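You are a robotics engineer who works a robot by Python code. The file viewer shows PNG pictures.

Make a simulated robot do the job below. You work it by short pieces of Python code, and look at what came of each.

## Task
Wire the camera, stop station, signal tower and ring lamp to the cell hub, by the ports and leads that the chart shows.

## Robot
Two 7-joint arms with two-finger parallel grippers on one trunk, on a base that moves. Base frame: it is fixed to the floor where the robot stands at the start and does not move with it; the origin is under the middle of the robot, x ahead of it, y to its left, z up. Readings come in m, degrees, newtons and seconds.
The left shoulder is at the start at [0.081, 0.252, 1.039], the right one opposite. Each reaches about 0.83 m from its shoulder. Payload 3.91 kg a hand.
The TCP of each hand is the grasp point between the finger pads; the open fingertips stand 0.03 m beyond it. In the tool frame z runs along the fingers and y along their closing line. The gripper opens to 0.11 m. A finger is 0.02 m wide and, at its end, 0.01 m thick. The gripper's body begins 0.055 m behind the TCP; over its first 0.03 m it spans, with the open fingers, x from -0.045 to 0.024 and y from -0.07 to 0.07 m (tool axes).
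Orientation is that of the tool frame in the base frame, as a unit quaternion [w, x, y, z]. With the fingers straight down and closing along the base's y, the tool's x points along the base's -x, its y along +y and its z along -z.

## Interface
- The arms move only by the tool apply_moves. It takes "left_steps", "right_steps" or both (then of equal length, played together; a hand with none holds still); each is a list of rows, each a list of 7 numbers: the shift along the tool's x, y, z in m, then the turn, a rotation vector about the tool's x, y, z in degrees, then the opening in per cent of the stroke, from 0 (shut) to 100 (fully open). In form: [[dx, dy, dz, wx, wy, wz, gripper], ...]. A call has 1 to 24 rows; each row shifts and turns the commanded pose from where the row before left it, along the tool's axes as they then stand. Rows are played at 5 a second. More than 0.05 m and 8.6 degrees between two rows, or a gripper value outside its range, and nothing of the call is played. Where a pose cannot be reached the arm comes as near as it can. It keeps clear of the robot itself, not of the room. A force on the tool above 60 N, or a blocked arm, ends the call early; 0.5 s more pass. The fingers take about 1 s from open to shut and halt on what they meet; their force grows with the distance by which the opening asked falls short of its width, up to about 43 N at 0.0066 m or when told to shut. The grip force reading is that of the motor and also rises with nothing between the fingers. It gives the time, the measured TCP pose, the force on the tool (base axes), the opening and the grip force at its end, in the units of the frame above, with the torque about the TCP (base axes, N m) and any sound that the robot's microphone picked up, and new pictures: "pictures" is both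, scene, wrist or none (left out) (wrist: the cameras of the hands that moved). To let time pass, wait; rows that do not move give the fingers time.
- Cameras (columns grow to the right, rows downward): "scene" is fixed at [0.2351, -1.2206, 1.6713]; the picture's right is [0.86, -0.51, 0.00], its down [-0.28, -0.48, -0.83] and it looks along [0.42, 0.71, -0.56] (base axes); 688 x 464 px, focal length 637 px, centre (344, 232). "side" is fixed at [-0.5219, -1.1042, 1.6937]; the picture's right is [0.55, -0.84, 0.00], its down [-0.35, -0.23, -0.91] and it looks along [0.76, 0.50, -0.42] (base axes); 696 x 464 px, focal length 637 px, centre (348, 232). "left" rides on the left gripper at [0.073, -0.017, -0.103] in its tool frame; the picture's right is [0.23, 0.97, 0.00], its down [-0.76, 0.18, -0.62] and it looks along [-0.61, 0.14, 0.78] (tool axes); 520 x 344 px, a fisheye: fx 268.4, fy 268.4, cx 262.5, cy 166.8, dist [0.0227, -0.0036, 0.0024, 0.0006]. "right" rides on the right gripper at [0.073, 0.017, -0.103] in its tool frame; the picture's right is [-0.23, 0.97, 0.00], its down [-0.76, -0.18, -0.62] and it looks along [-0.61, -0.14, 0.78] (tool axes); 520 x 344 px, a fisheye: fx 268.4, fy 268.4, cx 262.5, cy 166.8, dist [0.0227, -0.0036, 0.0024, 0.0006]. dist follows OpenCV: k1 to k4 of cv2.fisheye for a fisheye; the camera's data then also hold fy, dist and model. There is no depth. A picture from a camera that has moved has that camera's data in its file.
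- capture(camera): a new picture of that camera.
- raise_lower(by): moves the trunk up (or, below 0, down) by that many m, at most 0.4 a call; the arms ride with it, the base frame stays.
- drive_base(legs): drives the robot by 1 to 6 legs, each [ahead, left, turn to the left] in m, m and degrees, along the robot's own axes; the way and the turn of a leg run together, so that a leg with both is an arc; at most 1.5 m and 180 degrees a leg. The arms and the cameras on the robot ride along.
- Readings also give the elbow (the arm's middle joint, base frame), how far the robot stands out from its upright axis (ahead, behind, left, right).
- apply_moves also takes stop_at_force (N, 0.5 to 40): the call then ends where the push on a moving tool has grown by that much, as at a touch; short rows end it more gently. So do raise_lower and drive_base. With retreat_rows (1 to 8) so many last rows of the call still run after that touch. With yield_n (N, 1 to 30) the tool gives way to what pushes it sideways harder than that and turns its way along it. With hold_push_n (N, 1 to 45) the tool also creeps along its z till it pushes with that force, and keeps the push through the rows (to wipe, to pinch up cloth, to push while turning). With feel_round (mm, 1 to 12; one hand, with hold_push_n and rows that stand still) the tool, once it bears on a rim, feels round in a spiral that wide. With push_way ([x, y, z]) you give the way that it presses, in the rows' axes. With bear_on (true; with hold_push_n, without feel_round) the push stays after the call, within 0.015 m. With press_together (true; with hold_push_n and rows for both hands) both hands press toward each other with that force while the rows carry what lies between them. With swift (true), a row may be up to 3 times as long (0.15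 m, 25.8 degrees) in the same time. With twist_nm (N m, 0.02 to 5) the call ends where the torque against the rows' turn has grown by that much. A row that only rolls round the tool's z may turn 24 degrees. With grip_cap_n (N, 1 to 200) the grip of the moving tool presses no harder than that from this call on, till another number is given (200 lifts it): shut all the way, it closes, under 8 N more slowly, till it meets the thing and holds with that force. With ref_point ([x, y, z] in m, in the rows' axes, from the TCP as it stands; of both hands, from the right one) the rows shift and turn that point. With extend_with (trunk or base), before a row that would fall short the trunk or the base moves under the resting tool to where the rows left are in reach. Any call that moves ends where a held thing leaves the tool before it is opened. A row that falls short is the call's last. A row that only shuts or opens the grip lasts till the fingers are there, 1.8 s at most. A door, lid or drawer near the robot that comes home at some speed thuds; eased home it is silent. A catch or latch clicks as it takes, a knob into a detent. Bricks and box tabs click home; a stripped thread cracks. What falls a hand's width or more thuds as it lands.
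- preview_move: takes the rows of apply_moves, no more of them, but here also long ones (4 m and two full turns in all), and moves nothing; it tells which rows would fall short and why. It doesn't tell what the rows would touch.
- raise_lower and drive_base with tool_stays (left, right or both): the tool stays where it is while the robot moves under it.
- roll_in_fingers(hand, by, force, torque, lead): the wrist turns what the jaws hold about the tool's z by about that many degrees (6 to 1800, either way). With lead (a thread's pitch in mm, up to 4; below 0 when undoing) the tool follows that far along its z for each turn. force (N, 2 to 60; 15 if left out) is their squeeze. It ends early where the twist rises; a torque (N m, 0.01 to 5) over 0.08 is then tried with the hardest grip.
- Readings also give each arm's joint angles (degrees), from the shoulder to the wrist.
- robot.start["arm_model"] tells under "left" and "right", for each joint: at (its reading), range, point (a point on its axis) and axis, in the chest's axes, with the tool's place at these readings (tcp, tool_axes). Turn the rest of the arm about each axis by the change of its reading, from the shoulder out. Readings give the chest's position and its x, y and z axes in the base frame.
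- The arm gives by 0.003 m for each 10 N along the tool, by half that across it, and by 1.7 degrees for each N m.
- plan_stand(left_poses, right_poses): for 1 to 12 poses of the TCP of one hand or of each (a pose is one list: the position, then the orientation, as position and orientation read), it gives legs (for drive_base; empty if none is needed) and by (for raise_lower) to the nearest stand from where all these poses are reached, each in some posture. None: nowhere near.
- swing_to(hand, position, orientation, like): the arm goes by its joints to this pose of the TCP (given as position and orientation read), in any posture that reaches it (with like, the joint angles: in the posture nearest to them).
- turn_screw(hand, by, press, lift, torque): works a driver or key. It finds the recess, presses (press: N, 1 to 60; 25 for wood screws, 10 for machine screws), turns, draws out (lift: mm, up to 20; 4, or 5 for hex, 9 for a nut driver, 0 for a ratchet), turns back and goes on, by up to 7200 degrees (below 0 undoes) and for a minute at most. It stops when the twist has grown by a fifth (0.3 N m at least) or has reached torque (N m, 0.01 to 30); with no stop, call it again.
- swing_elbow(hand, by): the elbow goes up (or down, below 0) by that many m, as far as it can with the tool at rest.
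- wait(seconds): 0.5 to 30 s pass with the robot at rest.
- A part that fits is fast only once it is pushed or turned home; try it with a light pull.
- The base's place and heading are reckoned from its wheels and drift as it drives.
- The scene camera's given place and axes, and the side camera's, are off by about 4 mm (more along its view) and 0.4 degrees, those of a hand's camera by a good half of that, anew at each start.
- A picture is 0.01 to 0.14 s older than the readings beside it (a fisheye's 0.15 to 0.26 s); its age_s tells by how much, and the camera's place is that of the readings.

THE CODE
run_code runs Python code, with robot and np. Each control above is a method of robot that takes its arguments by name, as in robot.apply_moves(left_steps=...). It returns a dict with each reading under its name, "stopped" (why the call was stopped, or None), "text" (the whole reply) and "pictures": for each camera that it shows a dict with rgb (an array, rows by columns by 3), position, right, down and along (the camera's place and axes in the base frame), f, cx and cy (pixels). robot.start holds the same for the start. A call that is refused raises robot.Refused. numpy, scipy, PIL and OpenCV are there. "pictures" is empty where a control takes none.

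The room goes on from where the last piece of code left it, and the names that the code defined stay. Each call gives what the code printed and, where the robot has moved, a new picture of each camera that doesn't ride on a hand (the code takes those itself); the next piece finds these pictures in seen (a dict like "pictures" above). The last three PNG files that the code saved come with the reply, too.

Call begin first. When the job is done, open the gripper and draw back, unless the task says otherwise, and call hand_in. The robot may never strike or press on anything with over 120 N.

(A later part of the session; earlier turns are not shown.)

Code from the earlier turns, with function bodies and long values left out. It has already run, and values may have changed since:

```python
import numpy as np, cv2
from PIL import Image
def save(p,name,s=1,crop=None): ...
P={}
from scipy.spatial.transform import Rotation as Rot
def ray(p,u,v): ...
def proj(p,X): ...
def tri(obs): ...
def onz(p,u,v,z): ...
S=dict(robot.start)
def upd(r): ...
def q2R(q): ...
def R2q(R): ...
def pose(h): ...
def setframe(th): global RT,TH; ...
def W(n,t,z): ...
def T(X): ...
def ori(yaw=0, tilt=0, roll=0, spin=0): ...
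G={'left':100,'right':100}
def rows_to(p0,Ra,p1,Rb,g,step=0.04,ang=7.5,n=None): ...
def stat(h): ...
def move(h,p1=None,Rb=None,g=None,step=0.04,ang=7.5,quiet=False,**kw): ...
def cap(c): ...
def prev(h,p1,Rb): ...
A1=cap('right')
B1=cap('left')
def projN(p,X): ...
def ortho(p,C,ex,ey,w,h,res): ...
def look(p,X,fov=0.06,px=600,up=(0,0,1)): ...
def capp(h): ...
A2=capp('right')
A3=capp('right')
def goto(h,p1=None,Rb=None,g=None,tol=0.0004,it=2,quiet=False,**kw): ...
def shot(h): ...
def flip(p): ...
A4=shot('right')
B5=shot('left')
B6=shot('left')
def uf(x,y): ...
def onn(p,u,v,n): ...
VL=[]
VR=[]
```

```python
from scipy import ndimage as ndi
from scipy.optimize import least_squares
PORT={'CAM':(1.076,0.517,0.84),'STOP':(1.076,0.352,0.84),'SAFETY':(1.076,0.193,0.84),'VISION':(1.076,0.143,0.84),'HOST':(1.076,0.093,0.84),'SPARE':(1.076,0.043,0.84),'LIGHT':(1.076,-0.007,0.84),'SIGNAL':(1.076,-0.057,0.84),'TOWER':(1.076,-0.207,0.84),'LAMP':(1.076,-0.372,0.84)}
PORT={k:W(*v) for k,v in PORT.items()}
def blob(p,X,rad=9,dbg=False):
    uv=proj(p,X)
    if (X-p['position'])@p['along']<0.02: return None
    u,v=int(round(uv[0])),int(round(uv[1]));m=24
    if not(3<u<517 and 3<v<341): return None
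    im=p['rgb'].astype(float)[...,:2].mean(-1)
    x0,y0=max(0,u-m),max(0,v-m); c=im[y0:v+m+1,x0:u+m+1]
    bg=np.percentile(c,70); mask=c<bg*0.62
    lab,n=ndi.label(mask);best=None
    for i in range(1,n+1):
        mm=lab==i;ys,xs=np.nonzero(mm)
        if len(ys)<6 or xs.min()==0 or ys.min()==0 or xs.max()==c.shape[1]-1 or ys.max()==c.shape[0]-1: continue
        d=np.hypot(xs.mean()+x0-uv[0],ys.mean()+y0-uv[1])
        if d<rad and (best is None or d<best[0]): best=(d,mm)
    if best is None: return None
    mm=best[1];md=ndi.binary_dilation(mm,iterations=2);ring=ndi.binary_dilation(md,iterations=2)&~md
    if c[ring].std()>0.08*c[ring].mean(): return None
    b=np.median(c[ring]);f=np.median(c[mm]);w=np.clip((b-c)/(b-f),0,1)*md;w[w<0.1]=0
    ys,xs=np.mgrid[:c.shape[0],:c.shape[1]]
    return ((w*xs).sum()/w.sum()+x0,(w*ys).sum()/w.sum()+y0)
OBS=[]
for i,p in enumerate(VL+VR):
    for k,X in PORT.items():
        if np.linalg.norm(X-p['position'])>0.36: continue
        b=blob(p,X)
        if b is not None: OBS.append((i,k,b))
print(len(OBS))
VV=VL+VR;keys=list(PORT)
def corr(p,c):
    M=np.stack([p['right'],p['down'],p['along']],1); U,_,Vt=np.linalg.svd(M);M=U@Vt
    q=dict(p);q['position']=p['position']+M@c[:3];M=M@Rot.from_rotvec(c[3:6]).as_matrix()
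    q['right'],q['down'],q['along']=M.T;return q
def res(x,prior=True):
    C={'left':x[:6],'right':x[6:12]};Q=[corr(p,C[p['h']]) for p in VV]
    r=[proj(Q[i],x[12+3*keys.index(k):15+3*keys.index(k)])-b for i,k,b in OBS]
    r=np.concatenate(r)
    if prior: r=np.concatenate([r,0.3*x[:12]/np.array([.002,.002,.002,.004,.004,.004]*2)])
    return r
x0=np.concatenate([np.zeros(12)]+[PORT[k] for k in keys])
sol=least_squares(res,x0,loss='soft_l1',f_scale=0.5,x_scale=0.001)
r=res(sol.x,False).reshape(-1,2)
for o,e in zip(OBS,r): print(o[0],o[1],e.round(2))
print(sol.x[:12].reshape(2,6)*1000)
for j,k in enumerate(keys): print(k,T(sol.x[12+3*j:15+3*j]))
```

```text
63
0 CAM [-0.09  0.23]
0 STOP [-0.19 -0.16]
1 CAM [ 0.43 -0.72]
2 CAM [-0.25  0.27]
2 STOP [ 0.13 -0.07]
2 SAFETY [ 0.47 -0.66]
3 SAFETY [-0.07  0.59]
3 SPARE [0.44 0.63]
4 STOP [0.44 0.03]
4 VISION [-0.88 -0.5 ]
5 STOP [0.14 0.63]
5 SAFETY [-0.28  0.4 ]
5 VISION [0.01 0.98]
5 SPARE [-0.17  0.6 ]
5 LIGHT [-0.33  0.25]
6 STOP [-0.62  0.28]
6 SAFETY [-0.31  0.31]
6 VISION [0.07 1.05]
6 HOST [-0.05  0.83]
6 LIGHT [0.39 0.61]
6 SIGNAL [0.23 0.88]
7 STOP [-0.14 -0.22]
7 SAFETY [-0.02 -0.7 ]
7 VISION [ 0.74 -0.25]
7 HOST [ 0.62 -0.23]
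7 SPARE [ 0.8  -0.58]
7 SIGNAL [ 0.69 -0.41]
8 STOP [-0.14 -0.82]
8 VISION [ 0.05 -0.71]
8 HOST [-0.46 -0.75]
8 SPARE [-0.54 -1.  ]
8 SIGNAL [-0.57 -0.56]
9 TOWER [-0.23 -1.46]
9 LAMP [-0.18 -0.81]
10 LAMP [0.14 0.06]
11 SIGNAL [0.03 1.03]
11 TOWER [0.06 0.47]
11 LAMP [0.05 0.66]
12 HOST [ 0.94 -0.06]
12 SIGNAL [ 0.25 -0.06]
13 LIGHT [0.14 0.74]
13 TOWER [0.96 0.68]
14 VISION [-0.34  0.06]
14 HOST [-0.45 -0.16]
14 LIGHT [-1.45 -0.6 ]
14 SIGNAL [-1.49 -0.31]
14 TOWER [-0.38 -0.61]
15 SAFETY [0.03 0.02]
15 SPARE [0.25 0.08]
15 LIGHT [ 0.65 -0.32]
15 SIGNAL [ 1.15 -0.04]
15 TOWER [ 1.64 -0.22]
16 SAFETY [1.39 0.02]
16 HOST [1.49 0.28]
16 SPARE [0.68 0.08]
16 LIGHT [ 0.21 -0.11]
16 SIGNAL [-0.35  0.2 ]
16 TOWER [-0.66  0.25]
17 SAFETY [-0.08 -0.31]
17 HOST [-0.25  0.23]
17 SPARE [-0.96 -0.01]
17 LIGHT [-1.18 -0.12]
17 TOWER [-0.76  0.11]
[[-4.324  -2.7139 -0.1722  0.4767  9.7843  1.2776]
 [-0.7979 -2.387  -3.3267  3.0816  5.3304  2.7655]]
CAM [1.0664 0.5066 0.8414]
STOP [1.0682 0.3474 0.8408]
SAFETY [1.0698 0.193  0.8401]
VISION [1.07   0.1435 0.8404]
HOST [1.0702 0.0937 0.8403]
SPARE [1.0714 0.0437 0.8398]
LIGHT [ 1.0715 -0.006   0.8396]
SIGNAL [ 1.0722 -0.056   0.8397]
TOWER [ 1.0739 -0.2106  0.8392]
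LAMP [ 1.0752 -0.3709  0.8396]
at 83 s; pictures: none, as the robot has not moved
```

```python
def camM(p):
    M=np.stack([p['right'],p['down'],p['along']],1); U,_,Vt=np.linalg.svd(M);return U@Vt
NOM={}
for h,V in(('left',VL),('right',VR)):
    NOM[h]=(np.mean([p['R'].T@(p['position']-p['tcp']) for p in V],0),Rot.from_matrix([p['R'].T@camM(p) for p in V]).mean().as_matrix())
    print(NOM[h])
NOM['left']=(np.array([0.0727,-0.0167,-0.1027]),NOM['left'][1]);NOM['right']=(np.array([0.0727,0.0167,-0.1027]),NOM['right'][1])
def tcp_est(p):
    c,M=NOM[p['h']];R2=camM(p)@M.T;p2=p['position']-R2@c
    return (p2+p['tcp'])/2,Rot.from_matrix([R2,p['R']]).mean().as_matrix()
def mkcam(p,tp,tR,mount):
    q=dict(p);q['position']=tp+tR@mount[0];q['right'],q['down'],q['along']=(tR@mount[1]).T;q['tp']=tp;q['tR']=tR;return q
TE=[tcp_est(p) for p in VV]
def mnt(h,c): return (NOM[h][0]+c[:3],Rot.from_rotvec(c[3:6]).as_matrix()@NOM[h][1])
def res2(x,prior=True):
    Mo={'left':mnt('left',x[:6]),'right':mnt('right',x[6:12])}
    D=x[42:].reshape(-1,6)
    Q=[mkcam(p,te[0]+d[:3],Rot.from_rotvec(d[3:]).as_matrix()@te[1],Mo[p['h']]) for p,te,d in zip(VV,TE,D)]
    r=np.concatenate([proj(Q[i],x[12+3*keys.index(k):15+3*keys.index(k)])-b for i,k,b in OBS])/0.15
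    if prior: r=np.concatenate([r,x[:12]/np.array([.002,.002,.002,.004,.004,.004]*2),(D/np.array([.0005]*3+[.001]*3)).ravel()])
    return r
x0=np.concatenate([np.zeros(12),sol.x[12:],np.zeros(6*len(VV))])
sol2=least_squares(res2,x0,x_scale=0.001)
print('rms',res2(sol2.x,False).std()*0.15,'D',sol2.x[42:].reshape(-1,6).std(0)*1000)
print(sol2.x[:12].reshape(2,6)*1000)
print(np.sqrt(np.diag(np.linalg.inv(sol2.jac.T@sol2.jac)))[:42]*1000)
for j,k in enumerate(keys): PORT[k]=sol2.x[12+3*j:15+3*j];print(k,T(PORT[k]))
MO={'left':mnt('left',sol2.x[:6]),'right':mnt('right',sol2.x[6:12])}
ims=[]
for h,p in(('left',VL[3]),('right',VR[3])):
    im=cv2.resize(p['rgb'],None,fx=4,fy=4,interpolation=cv2.INTER_CUBIC)
    for mo,col in((NOM[h],(255,0,0)),(MO[h],(255,255,0))):
        q=mkcam(p,np.zeros(3),np.eye(3),mo)
        for sx in(-1,1):
            for sy in(-1,1):
                uv=(proj(q,[sx*0.01,sy*0.055,0.03])+0.5)*4
                cv2.circle(im,(int(uv[0]),int(uv[1])),3,col,-1)
    ims.append(im[::-1,::-1][600:1100,500:1600])
Image.fromarray(np.vstack(ims)).save('a.png')
```

```text
(array([ 0.0732, -0.0161, -0.1017]), array([[ 0.2272, -0.7619, -0.6065],
       [ 0.9739,  0.1776,  0.1416],
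       [-0.0002, -0.6228,  0.7823]]))
(array([ 0.0719,  0.0163, -0.1029]), array([[-0.2272, -0.7613, -0.6073],
       [ 0.9739, -0.1778, -0.1414],
       [-0.0003, -0.6236,  0.7818]]))
rms 0.03784190213190229 D [0.3751 0.3602 0.3679 0.3693 0.1567 0.4479]
[[ 0.5318 -1.1633  1.8025 -4.6586  0.2064 -4.7229]
 [ 2.0337  2.0448 -2.7876 -4.991   2.8695 -1.2849]]
[0.8064 0.6321 0.7634 1.2389 1.8184 1.1587 0.8036 0.6347 0.7639 1.2007
 1.8382 1.128  1.1806 0.7649 1.0158 0.7527 0.69   0.9283 0.6203 0.631
 0.9    0.6411 0.6303 0.8911 0.627  0.6291 0.8901 0.6273 0.6261 0.8903
 0.6286 0.63   0.8913 0.6203 0.6409 0.9011 0.7089 0.7328 0.9298 0.9087
 0.9459 1.0085]
CAM [1.0686 0.5102 0.8415]
STOP [1.0698 0.3505 0.8415]
SAFETY [1.071  0.1958 0.8415]
VISION [1.0715 0.1458 0.8415]
HOST [1.0719 0.0959 0.8414]
SPARE [1.072  0.046  0.8415]
LIGHT [ 1.0724 -0.0039  0.8415]
SIGNAL [ 1.0729 -0.0539  0.8415]
TOWER [ 1.0738 -0.2086  0.8415]
LAMP [ 1.0755 -0.3688  0.8414]
at 83 s; pictures: a.png
```

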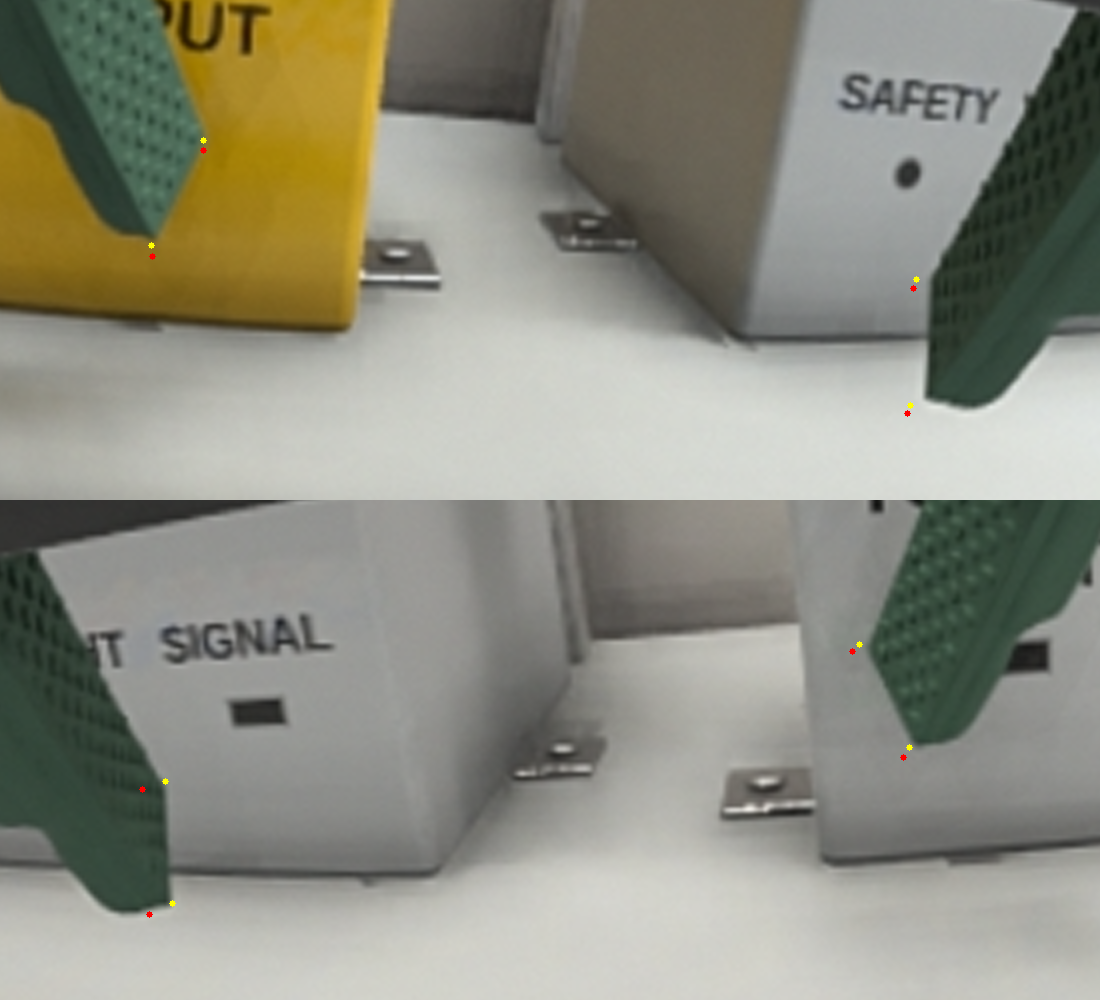

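```python
def c4(x,y): return np.array([(2079-(x+500)+.5)/4-.5,(1375-(y+600)+.5)/4-.5])
FT=[('left',-1,1,c4(204,140)),('left',1,1,c4(156,238)),('left',-1,-1,c4(931,283)),('left',1,-1,c4(926,397)),
    ('right',-1,1,c4(165,283)),('right',1,1,c4(171,403)),('right',-1,-1,c4(870,152)),('right',1,-1,c4(913,245))]
def res3(x):
    f=x[-3:];r=res2(x[:-3]);Mo={'left':mnt('left',x[:6]),'right':mnt('right',x[6:12])}
    e=[proj(mkcam(VV[0],np.zeros(3),np.eye(3),Mo[h]),[sx*f[0],sy*f[1],f[2]])-uv for h,sx,sy,uv in FT]
    return np.concatenate([r,np.concatenate(e)/0.5,(f-[0.0095,0.055,0.03])/[.001,.0005,.0005]])
sol3=least_squares(res3,np.concatenate([sol2.x,[0.01,0.055,0.03]]),x_scale=0.001)
print(sol3.x[-3:],res3(sol3.x)[-19:],sol3.x[:12].reshape(2,6)*1000)
MO={'left':mnt('left',sol3.x[:6]),'right':mnt('right',sol3.x[6:12])}
for j,k in enumerate(keys): PORT[k]=sol3.x[12+3*j:15+3*j]
d=PORT['CAM']-PORT['LAMP'];th=np.arctan2(d[1],d[0])-np.pi/2;print(np.degrees(th));setframe(th)
for k in keys: print(k,T(PORT[k]))
D=sol3.x[42:-3].reshape(-1,6)
QV=[mkcam(p,te[0]+d[:3],Rot.from_rotvec(d[3:]).as_matrix()@te[1],MO[p['h']]) for p,te,d in zip(VV,TE,D)]
def face(q,k,w=300,h=300,res=0.0001,dz=0): return ortho(q,PORT[k]+[0,0,dz],W(0,-1,0),W(0,0,-1),w,h,res)
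Image.fromarray(np.vstack([np.hstack([face(QV[0],'CAM'),face(QV[2],'STOP'),face(QV[5],'SAFETY'),face(QV[5],'VISION')]),np.hstack([face(QV[14],'LIGHT'),face(QV[14],'SIGNAL'),face(QV[11],'TOWER'),face(QV[9],'LAMP')])])).save('a.png')
Image.fromarray(np.hstack([face(QV[i],k,400,600,0.00025) for i,k in((0,'CAM'),(2,'STOP'),(11,'TOWER'),(9,'LAMP'))])).save('b.png')
```

```text
[0.0093 0.0557 0.0299] [-0.0756 -0.2049  0.1435 -0.1083  0.7752  0.3141  0.7878 -1.0084  0.0768
 -1.8492 -0.2003  1.3486  0.7452  1.6001 -1.0953  0.2981 -0.2148  1.398
 -0.2517] [[ 0.8921  0.0866  2.1424 -3.9822 -0.2682 -5.8358]
 [ 1.5895  2.5951 -2.966  -4.4242  3.3687 -2.6842]]
-19.00317115243757
CAM [1.0729 0.5023 0.8409]
STOP [1.0729 0.3425 0.841 ]
SAFETY [1.0728 0.1876 0.8412]
VISION [1.073  0.1376 0.8413]
HOST [1.073  0.0876 0.8413]
SPARE [1.0728 0.0376 0.8414]
LIGHT [ 1.0727 -0.0124  0.8415]
SIGNAL [ 1.0728 -0.0625  0.8415]
TOWER [ 1.0724 -0.2173  0.8418]
LAMP [ 1.0729 -0.3777  0.8418]
at 83 s; pictures: a.png, b.png
```

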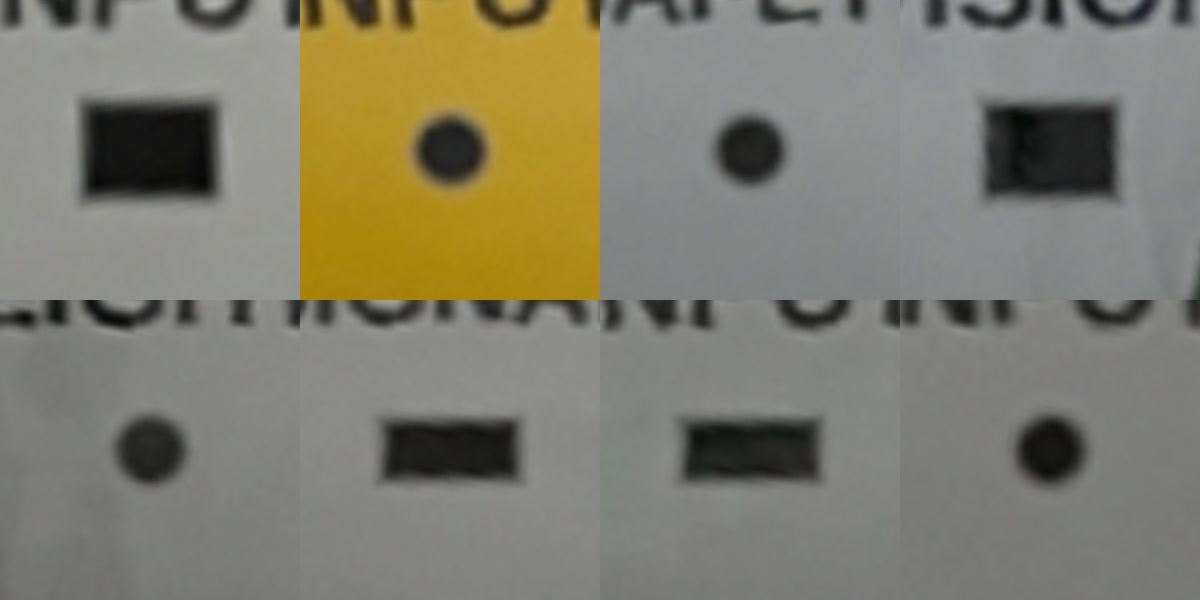

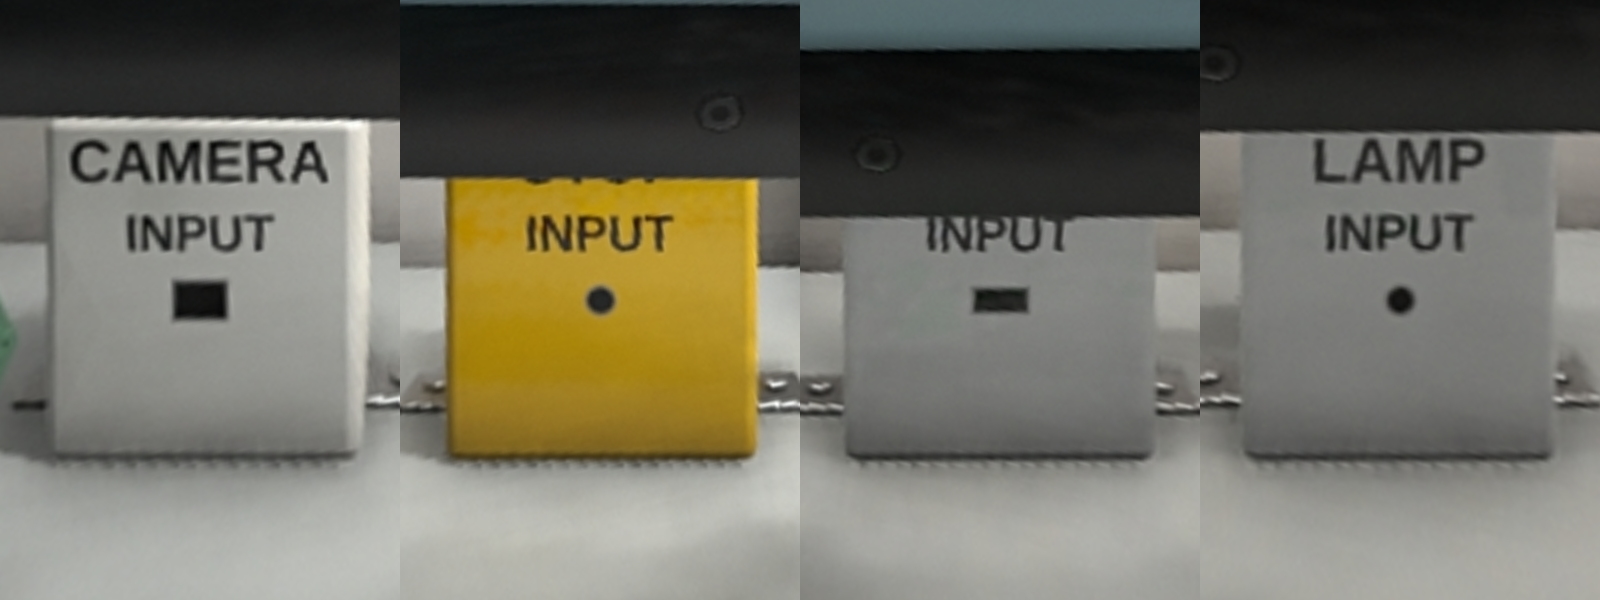

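```python
def cal(p):
    tp,tR=tcp_est(p);return mkcam(p,tp,tR,MO[p['h']])
for n,o in [('red1 tip',[(B5,*uf(416,490)),(B6,*uf(338,617))]),('red1 rear',[(B5,*uf(527,530)),(B6,*uf(417,493))]),('red2 rear',[(B5,*uf(485,626)),(B6,*uf(537,541))]),
  ('green far top front',[(A3,*uf(497,482)),(A4,*uf(373,497))]),('green far rear',[(A3,*uf(599,506)),(A4,*uf(438,438))])]:
    X,e=tri([(cal(p),u,v) for p,u,v in o]);print(n,T(X),e)
def top(q,n,t,z,w=800,h=600,res=0.00015,grid=True):
    im=ortho(q,W(n,t,z),W(0,-1,0),W(-1,0,0),w,h,res).copy()
    return im
save(top(cal(B5),0.78,0.43,0.808),'a.png');save(top(cal(B6),0.78,0.43,0.808),'b.png')
```

```text
red1 tip [0.8057 0.456  0.808 ] [array([-0.1,  0.3]), array([-0.5, -0.2])]
red1 rear [0.7994 0.4101 0.8062] [array([ 0. , -0.2]), array([0.2, 0.1])]
red2 rear [0.76   0.417  0.8061] [array([ 0., -0.]), array([0., 0.])]
green far top front [ 0.9741 -0.1903  0.8135] [array([-0. ,  0.6]), array([-0.7, -0.4])]
green far rear [ 0.9568 -0.223   0.8081] [array([ 0. , -0.2]), array([0.2, 0.1])]
at 83 s; pictures: a.png, b.png
```

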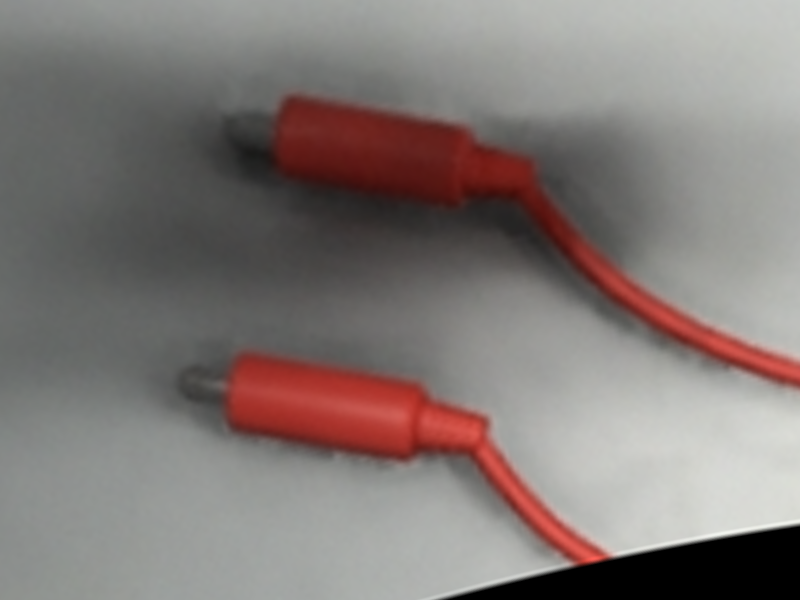

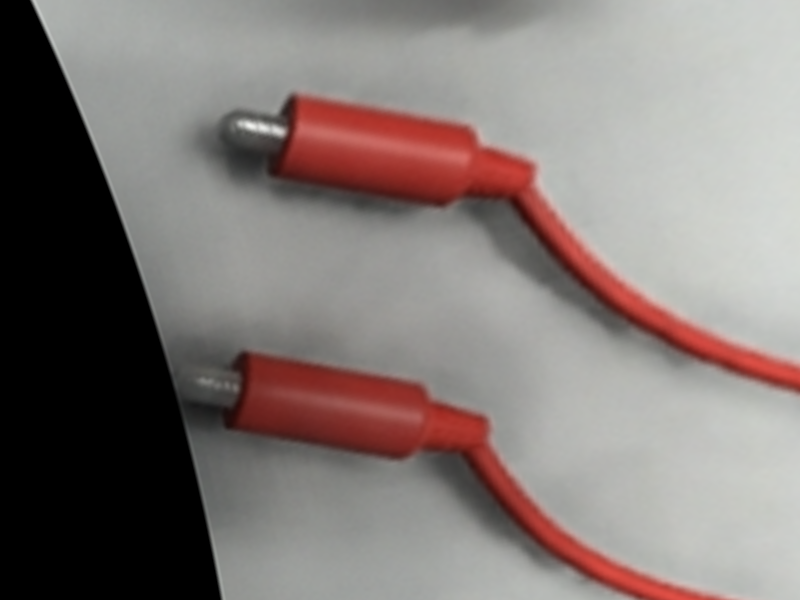

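```python
ZT=0.801
EST={h:[*pose(h),0.9**2] for h in('left','right')}
def fuse(h,p,R,var=0.85**2):
    p0,Ra,v=EST[h]
    if np.linalg.norm(p-p0)>0.0045 or Rot.from_matrix(R@Ra.T).magnitude()>0.015: EST[h]=[p,R,var];return
    k=v/(v+var);EST[h]=[p0+k*(p-p0),Rot.from_rotvec(k*Rot.from_matrix(R@Ra.T).as_rotvec()).as_matrix()@Ra,v*(1-k)]
def extra(r):
    t=r['text'].split('\n');std=('time','left_','right_','trunk travel','robot x','stands out','chest ')
    x=[l for l in t if not l.startswith(std)]
    if x: print('  >>',x)
def mv(h,p1=None,Rb=None,g=None,d=None,step=0.04,ang=7.5,quiet=False,n=None,hold=0,**kw):
    p0,Ra,v=EST[h]
    p1=p0.copy() if p1 is None else np.array(p1,float); Rb=Ra if Rb is None else Rb
    if d is not None: p1=p1+W(*d)
    if g is not None: G[h]=g
    rows=rows_to(p0,Ra,p1,Rb,G[h],step,ang,n)+[[0,0,0,0,0,0,float(G[h])]]*hold
    for i in range(0,len(rows),24):
        r=upd(robot.apply_moves(**{h+'_steps':rows[i:i+24]},**kw));extra(r)
        if r['stopped']: break
    p,R=pose(h)
    if r['stopped'] or 'hold_push_n' in kw or 'yield_n' in kw: EST[h]=[p,R,0.85**2]
    else:
        EST[h]=[p1,Rb,v+0.15**2+(2*np.linalg.norm(p1-p0))**2];fuse(h,p,R)
    if not quiet: stat(h);print('  meas-target',(T(p-p1)*1000).round(1),np.degrees(Rot.from_matrix(R@Rb.T).as_rotvec()).round(2))
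    return r
def see(h,wait=True):
    if wait: upd(robot.wait(seconds=0.5))
    p=capp(h);c,M=NOM[h];R2=camM(p)@M.T;fuse(h,p['position']-R2@c,R2)
    return mkcam(p,EST[h][0],EST[h][1],MO[h])
def tipat(X,R,off=(0,0,0.03)): return np.array(X)-R@np.array(off)
R=ori(82,25)
mv('left',W(0.72,0.36,0.93),ori(40,25))
mv('left',tipat(W(0.69,0.35,ZT+0.035),R),R,g=60)
q=see('left')
save(flip(q),'a.png',2);save(top(q,0.71,0.33,ZT+0.0058,1000,800,0.00015),'b.png')
```

```text
>> ['left hand out of reach, approached as far as the arm can: row 6 (row 6: joint 4 at its end (1 is at the shoulder); short by 0.03 m and 7.0 degrees)', "left joints allow a turn about the tool's z of: [270.0, -70.0]"]
left T [0.7526 0.3644 0.9285] F [-0.3 -0.2  0.2] w 0.1099 gf 0.0 q [113.9, 71.9, -65.4, 143.9, 75.3, -107.3, 100.0] stop None
  meas-target [32.6  4.4 -1.5] [-0.09 -0.63 -6.81]
  >> ['left hand out of reach, approached as far as the arm can: row 1 (row 1: joint 4 at its end (1 is at the shoulder); short by 0.009 m and 3.0 degrees)', "left joints allow a turn about the tool's z of: [270.0, -70.0]"]
left T [0.7502 0.3635 0.924 ] F [-0.  -0.5 -0.1] w 0.0663 gf 0.0 q [113.6, 70.2, -65.9, 143.7, 75.3, -109.5, 104.7] stop None
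  meas-target [62.  26.1 60.8] [  0.3    0.01 -45.02]
at 86 s; pictures: scene, side, a.png, b.png
```

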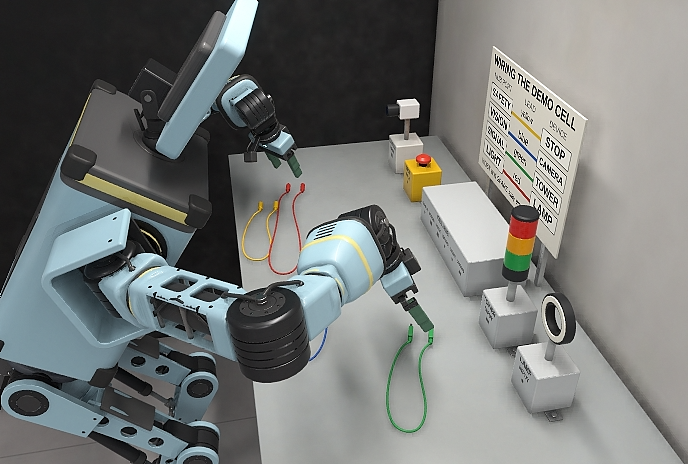

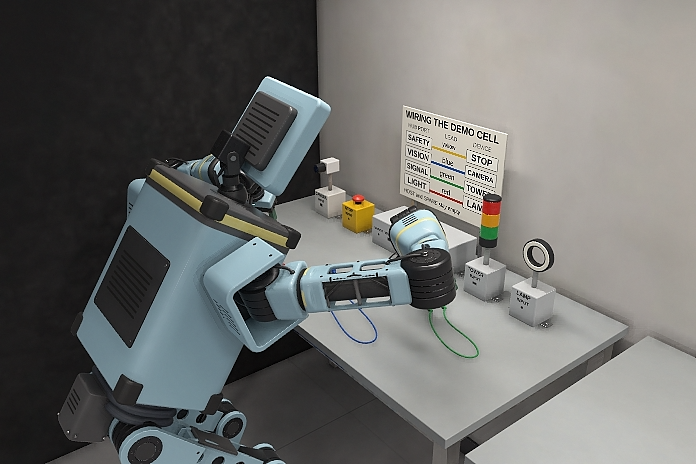

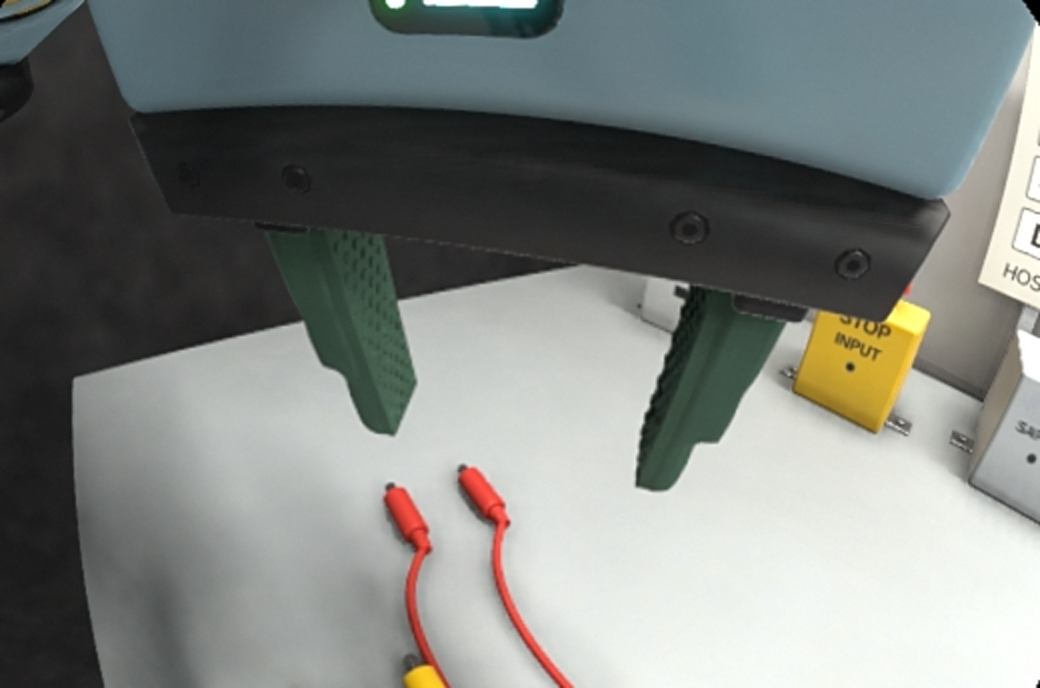

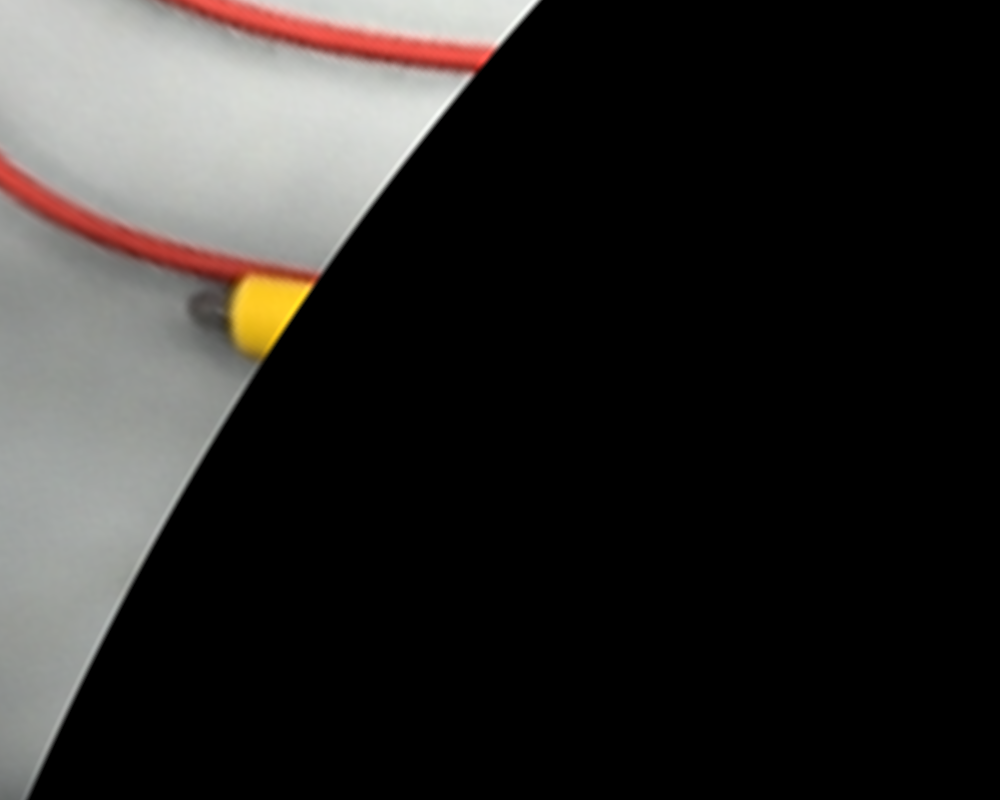

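```python
R=ori(82,25);Pg=tipat(W(0.69,0.35,ZT+0.003),R)
prev('left',Pg,R);prev('right',Pg,R)
def PQ(p,R): return [*map(float,p),*map(float,R2q(R))]
Ri=ori(0,25)
ins=lambda k: PQ(tipat(PORT[k]+W(-0.014,0,0),Ri),Ri)
print(robot.plan_stand(left_poses=[PQ(Pg,R)])['text'])
print(robot.plan_stand(left_poses=[PQ(Pg,R),ins('SAFETY'),ins('STOP')])['text'])
print(robot.plan_stand(right_poses=[PQ(Pg,R),ins('SAFETY')])['text'])
```

```text
left hand would fall short: row 1, 2, 3, 4, 5, 6 (row 1: joint 4 at its end (1 is at the shoulder); short by 0.015 m and 6.0 degrees; the last pose is in reach with the trunk moved by 0.05 m; with extend_with the robot looks for a place from which the rows are in reach)
right hand would fall short: row 6 (row 6: the arm would meet the robot's body; short by 0.063 m and 9.0 degrees; no clear posture reaches the last pose from here; it does with the base 0.0 m ahead and 0.1 to the left; it does with the tool turned by [27.0, -14.0, 0.0] degrees about the base axes; with extend_with the robot looks for a place from which the rows are in reach)
legs: []
by: 0.1
legs: [[0.15, 0.0, 0.0]]
by: 0.2
legs: [[0.075, 0.075, 0.0], [0.0, 0.0, 15.0]]
by: 0.0
at 86 s; pictures: scene, side
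```

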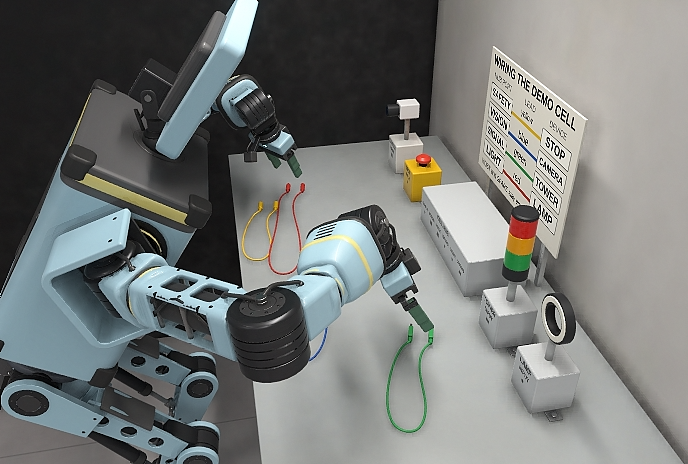

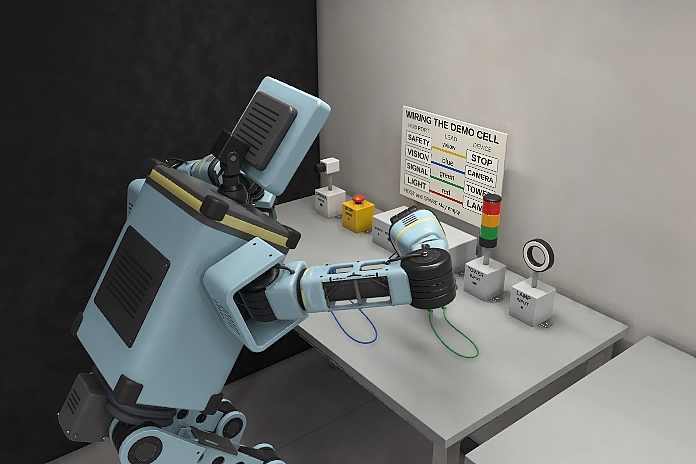

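```python
def resync():
    for h in('left','right'): EST[h]=[*pose(h),0.85**2]
def trunk(by,**kw):
    r=upd(robot.raise_lower(by=by,**kw));extra(r);resync();print('chest',T(S['chest position']),S['trunk travel left (down, up)']);return r
trunk(0.1,tool_stays='left')
stat('left');stat('right')
prev('left',tipat(W(0.69,0.35,ZT+0.035),R),R)
prev('left',Pg,R)
```

```text
chest [0.3989 0.0416 1.145 ] [-0.4, 0.114]
left T [0.7509 0.3626 0.9237] F [-0.5  0.   0. ] w 0.0663 gf 0.1 q [100.8, 70.3, -81.8, 141.1, 57.2, -97.5, 106.4] stop None
right T [ 0.9198 -0.2088  1.0167] F [ 0.1  0.1 -0.6] w 0.1102 gf 0.1 q [101.1, 47.7, -61.4, 110.5, 60.6, -92.3, 54.2] stop None
every row is in reach
every row is in reach
at 88 s; pictures: scene, side
```

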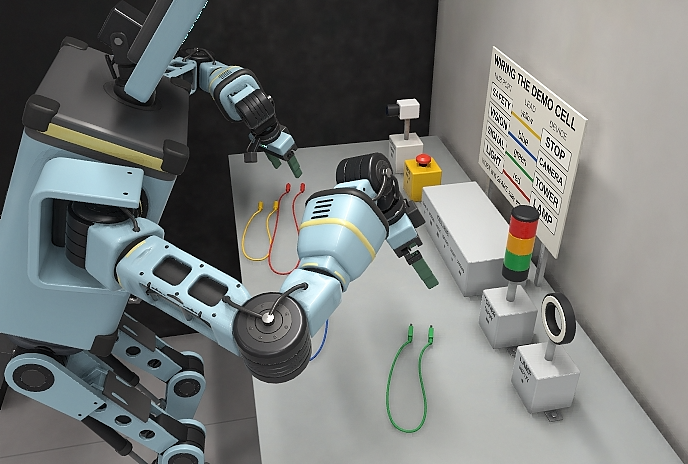

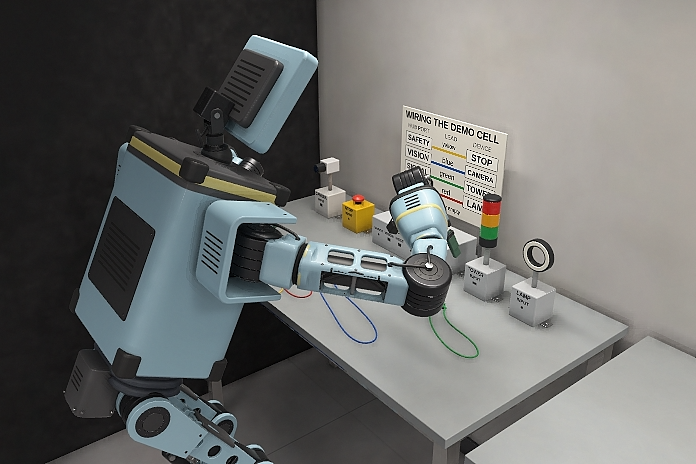

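```python
mv('left',tipat(W(0.69,0.335,ZT+0.025),R),R,g=45)
q=see('left')
save(flip(q),'a.png',2);save(top(q,0.70,0.34,ZT+0.0058,1000,800,0.00015),'b.png')
```

```text
>> ["left joints allow a turn about the tool's z of: [350.0, 0.0]"]
left T [0.6901 0.3208 0.8533] F [-0.6  0.1 -0.4] w 0.0494 gf 0.0 q [87.3, 54.4, -83.5, 138.1, 58.7, -114.7, 163.7] stop None
  meas-target [ 1.8 -1.7  0.1] [-0.32  0.03  0.03]
at 90 s; pictures: scene, side, a.png, b.png
```

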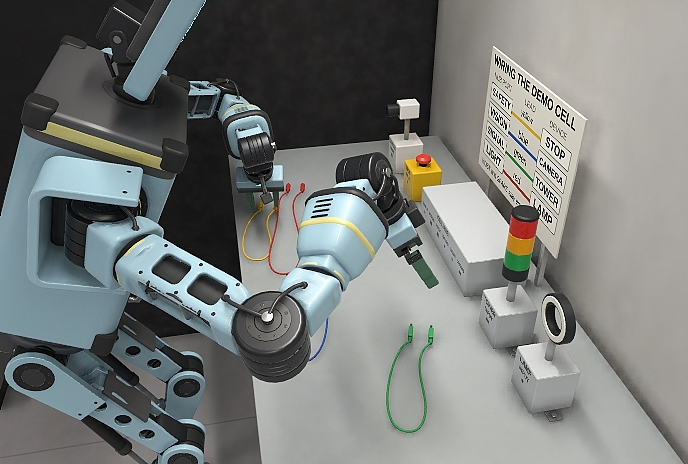

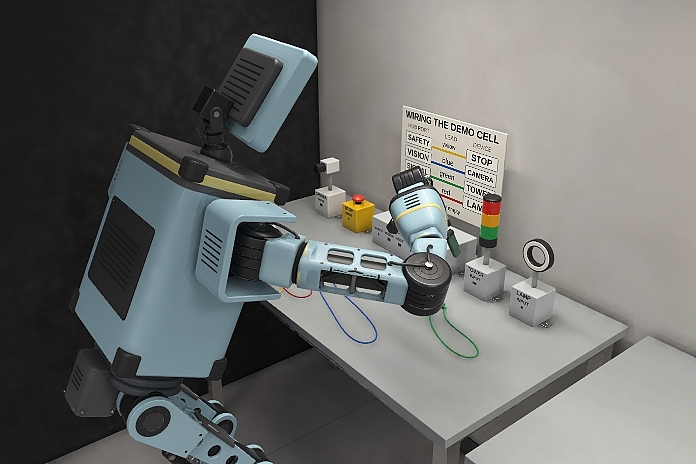

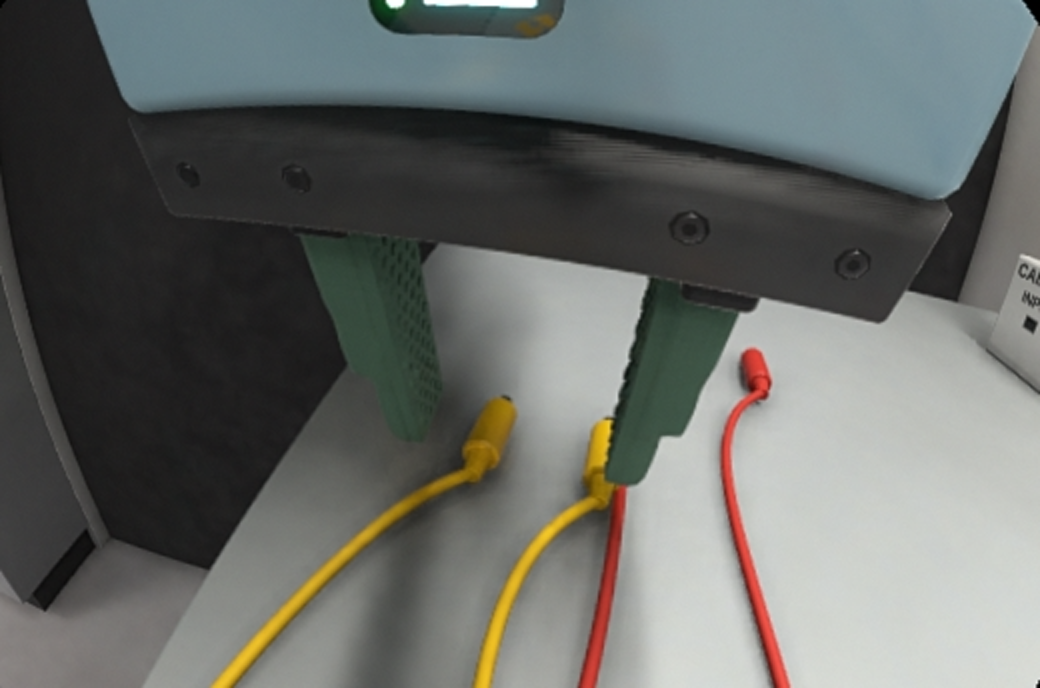

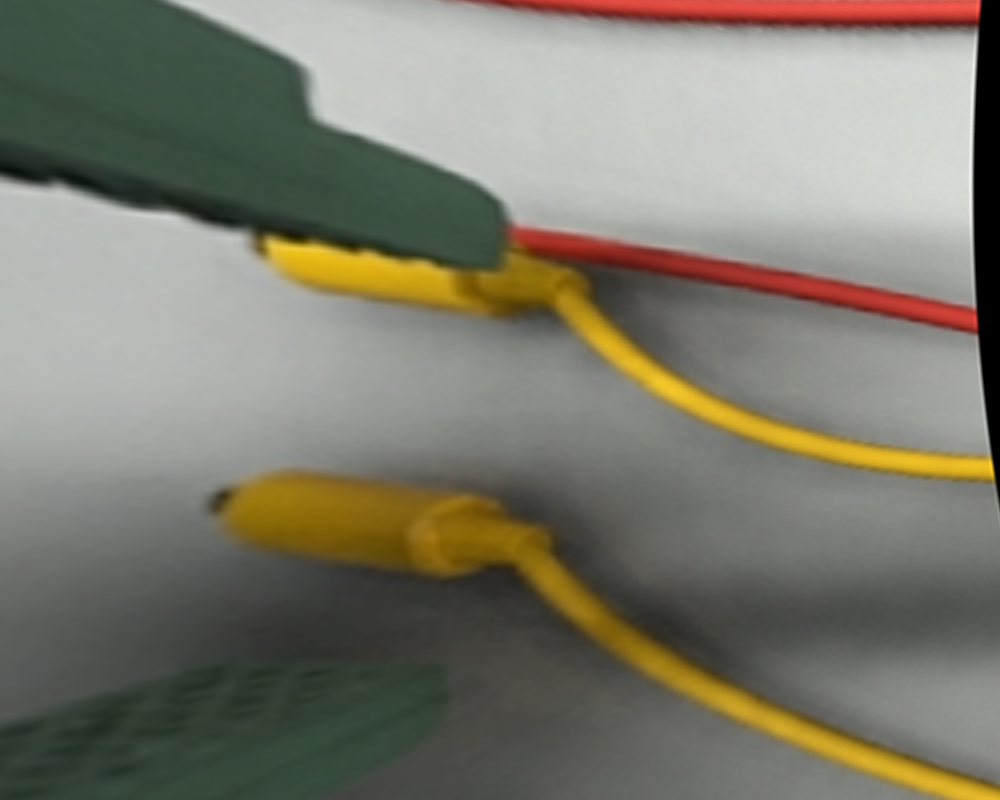

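```python
def px2(n,t,z,x,y,w=1000,h=800,res=0.00015): return W(n-(y-h/2)*res,t-(x-w/2)*res,z)
def Rp(yaw,pitch=0,roll=0): return RT@Rot.from_euler('ZYX',[yaw,-pitch,roll],degrees=True).as_matrix()
def ring(x,r): return [np.array([x,r*np.cos(a),r*np.sin(a)]) for a in np.linspace(0,2*np.pi,25)]
def rect(x,w,h): return [np.array([x,a*w/2,b*h/2]) for a,b in((1,1),(1,-1),(-1,-1),(-1,1),(1,1))]
def boxw(x0,x1,w,h):
    a,b=rect(x0,w,h),rect(x1,w,h);return [a,b]+[[a[i],b[i]] for i in range(4)]
MODEL={'barrel':[ring(0,.00575),ring(-.028,.00575),ring(0.0065,.00275),ring(-.038,0.0025),[np.array([.009,0,0]),np.array([-.038,0,0])]]}
def over(q,X,lines,fov=0.08,px=800,up=(0,0,1),gain=1):
    X=np.array(X);im=look(q,X,fov,px,up).copy()
    if gain!=1: im=np.clip(255*(im/255.)**(1/gain),0,255).astype(np.uint8)
    a=X-q['position'];L=np.linalg.norm(a);a/=L;ex=np.cross(a,up);ex/=np.linalg.norm(ex);ey=np.cross(a,ex)
    for col,ln in lines:
        pts=[]
        for Y in ln:
            d=Y-q['position'];d=d*L/(d@a);pts.append([(d@ex/fov+.5)*px*16,(d@ey/fov+.5)*px*16])
        cv2.polylines(im,[np.array(pts).round().astype(np.int32)],False,col,1,cv2.LINE_AA,4)
    return im
def wire(kind,F,R,col=(0,255,255)): return [(col,[F+R@v for v in ln]) for ln in MODEL[kind]]
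F=px2(0.70,0.34,ZT+.0058,275,509);yaw=81.9
R=ori(yaw,25)
def grasp_pose(F,yaw,tilt,back,hgt):
    R=ori(yaw,tilt);tip=F-Rp(yaw)[:,0]*back;tip[2]=ZT+hgt+0.0095*np.sin(np.radians(tilt));return tipat(tip,R),R
pg,R=grasp_pose(F,yaw,25,0.0135,0.013)
mv('left',pg,R,g=27)
q=see('left')
save(over(q,F,wire('barrel',F,Rp(yaw))),'a.png')
```

```text
>> ["left joints allow a turn about the tool's z of: [350.0, -10.0]"]
left T [0.6781 0.3488 0.8459] F [ 0.2 -0.   0.1] w 0.0294 gf 0.0 q [85.4, 60.6, -84.2, 140.1, 55.2, -111.6, 160.3] stop None
  meas-target [-1.9  1.   0.7] [ 0.11 -0.37 -0.1 ]
at 92 s; pictures: scene, side, a.png
```

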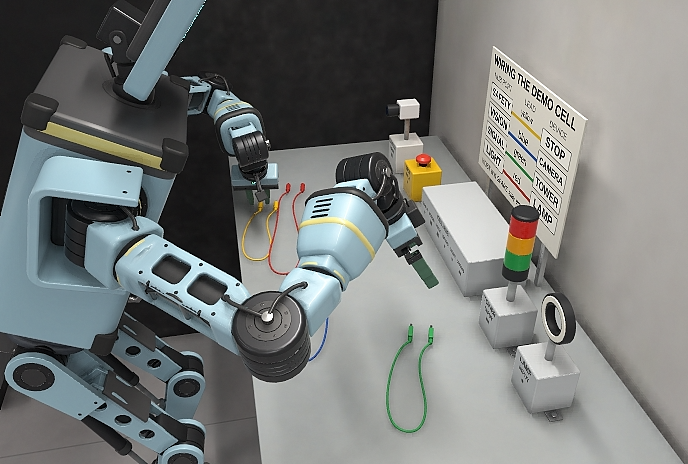

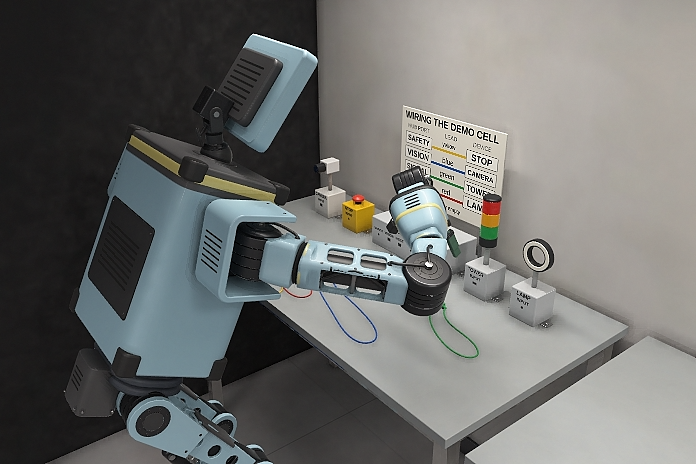

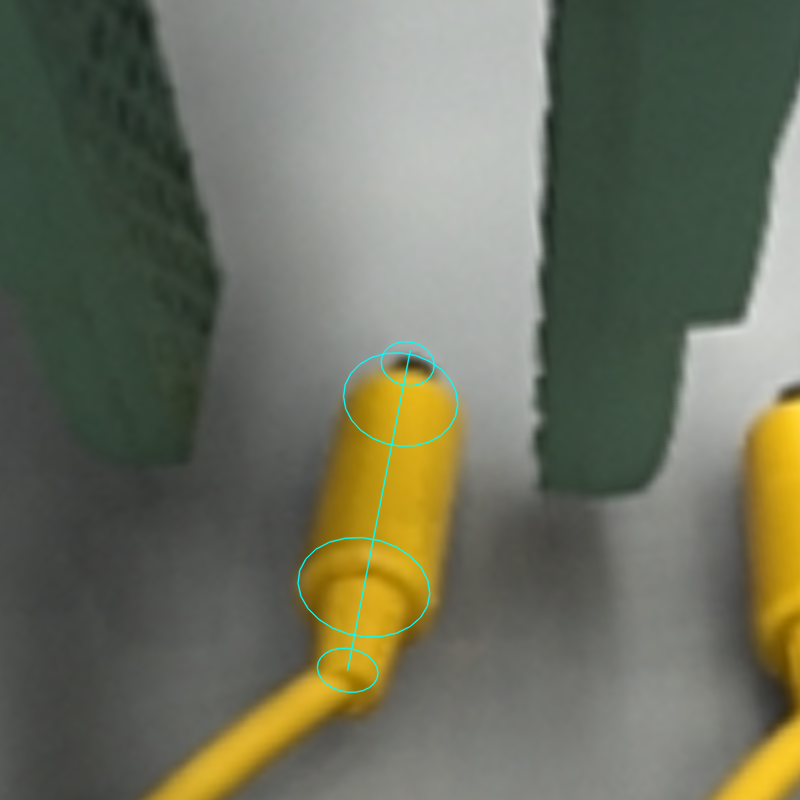

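```python
r=mv('left',d=(0,0,-0.018),step=0.002,stop_at_force=2.5)
print(r['text'])
q=see('left');p,Rr,_=EST['left']
print('low corner z',(p+Rr@[0.0095,0,0.03])[2])
save(over(q,F,wire('barrel',F,Rp(yaw))),'a.png')
```

```text
>> ["left joints allow a turn about the tool's z of: [350.0, -10.0]", "stopped in row 10 (left hand): the force on the tool changed by as much as was asked; the commanded pose now lies on the row's line, as far along as the tool got"]
left T [0.6793 0.3478 0.8311] F [-0.2 -1.3  0. ] w 0.0294 gf 0.2 q [83.7, 60.1, -85.2, 138.9, 52.7, -110.4, 160.2] stop stopped in row 10 (left hand): the force on the tool changed by as much as was asked; the commanded pose now lies on the row's line, as far along as the tool got
  meas-target [ 0.2 -0.3  4. ] [ 0.08 -0.19 -0.07]
time: 94.2
left_position: [0.7555, 0.1077, 0.8311]
left_orientation: [0.188, -0.509, 0.833, 0.112]
left_force: [-0.6, -1.2, 0.0]
left_wrist_torque: [-0.01, 0.01, -0.05]
left_width: 0.0294
left_gripper_force: 0.2
left_joint angles: [83.7, 60.1, -85.2, 138.9, 52.7, -110.4, 160.2]
left_elbow: [0.7366, 0.3431, 1.0348]
right_position: [0.8016, -0.4969, 1.0172]
right_orientation: [0.255, 0.163, 0.952, -0.04]
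right_force: [0.6, 0.2, 0.8]
right_wrist_torque: [0.0, 0.05, 0.0]
right_width: 0.1102
right_gripper_force: 0.0
right_joint angles: [100.8, 47.8, -61.7, 110.5, 60.4, -91.9, 54.3]
right_elbow: [0.4678, -0.6287, 1.0853]
left joints allow a turn about the tool's z of: [350.0, -10.0]
trunk travel left (down, up): [-0.401, 0.113]
robot x, y, heading: [0.347, -0.0774, -19.7]
stands out: [0.594, 0.29, 0.59, 0.558]
chest position: [0.3899, -0.0909, 1.1483]
chest axes: [[0.8413, -0.3016, -0.4486], [0.3375, 0.9413, 0.0], [0.4223, -0.1514, 0.8937]]
stopped in row 10 (left hand): the force on the tool changed by as much as was asked; the commanded pose now lies on the row's line, as far along as the tool got
low corner z 0.7991356150315425
at 95 s; pictures: scene, side, a.png
```

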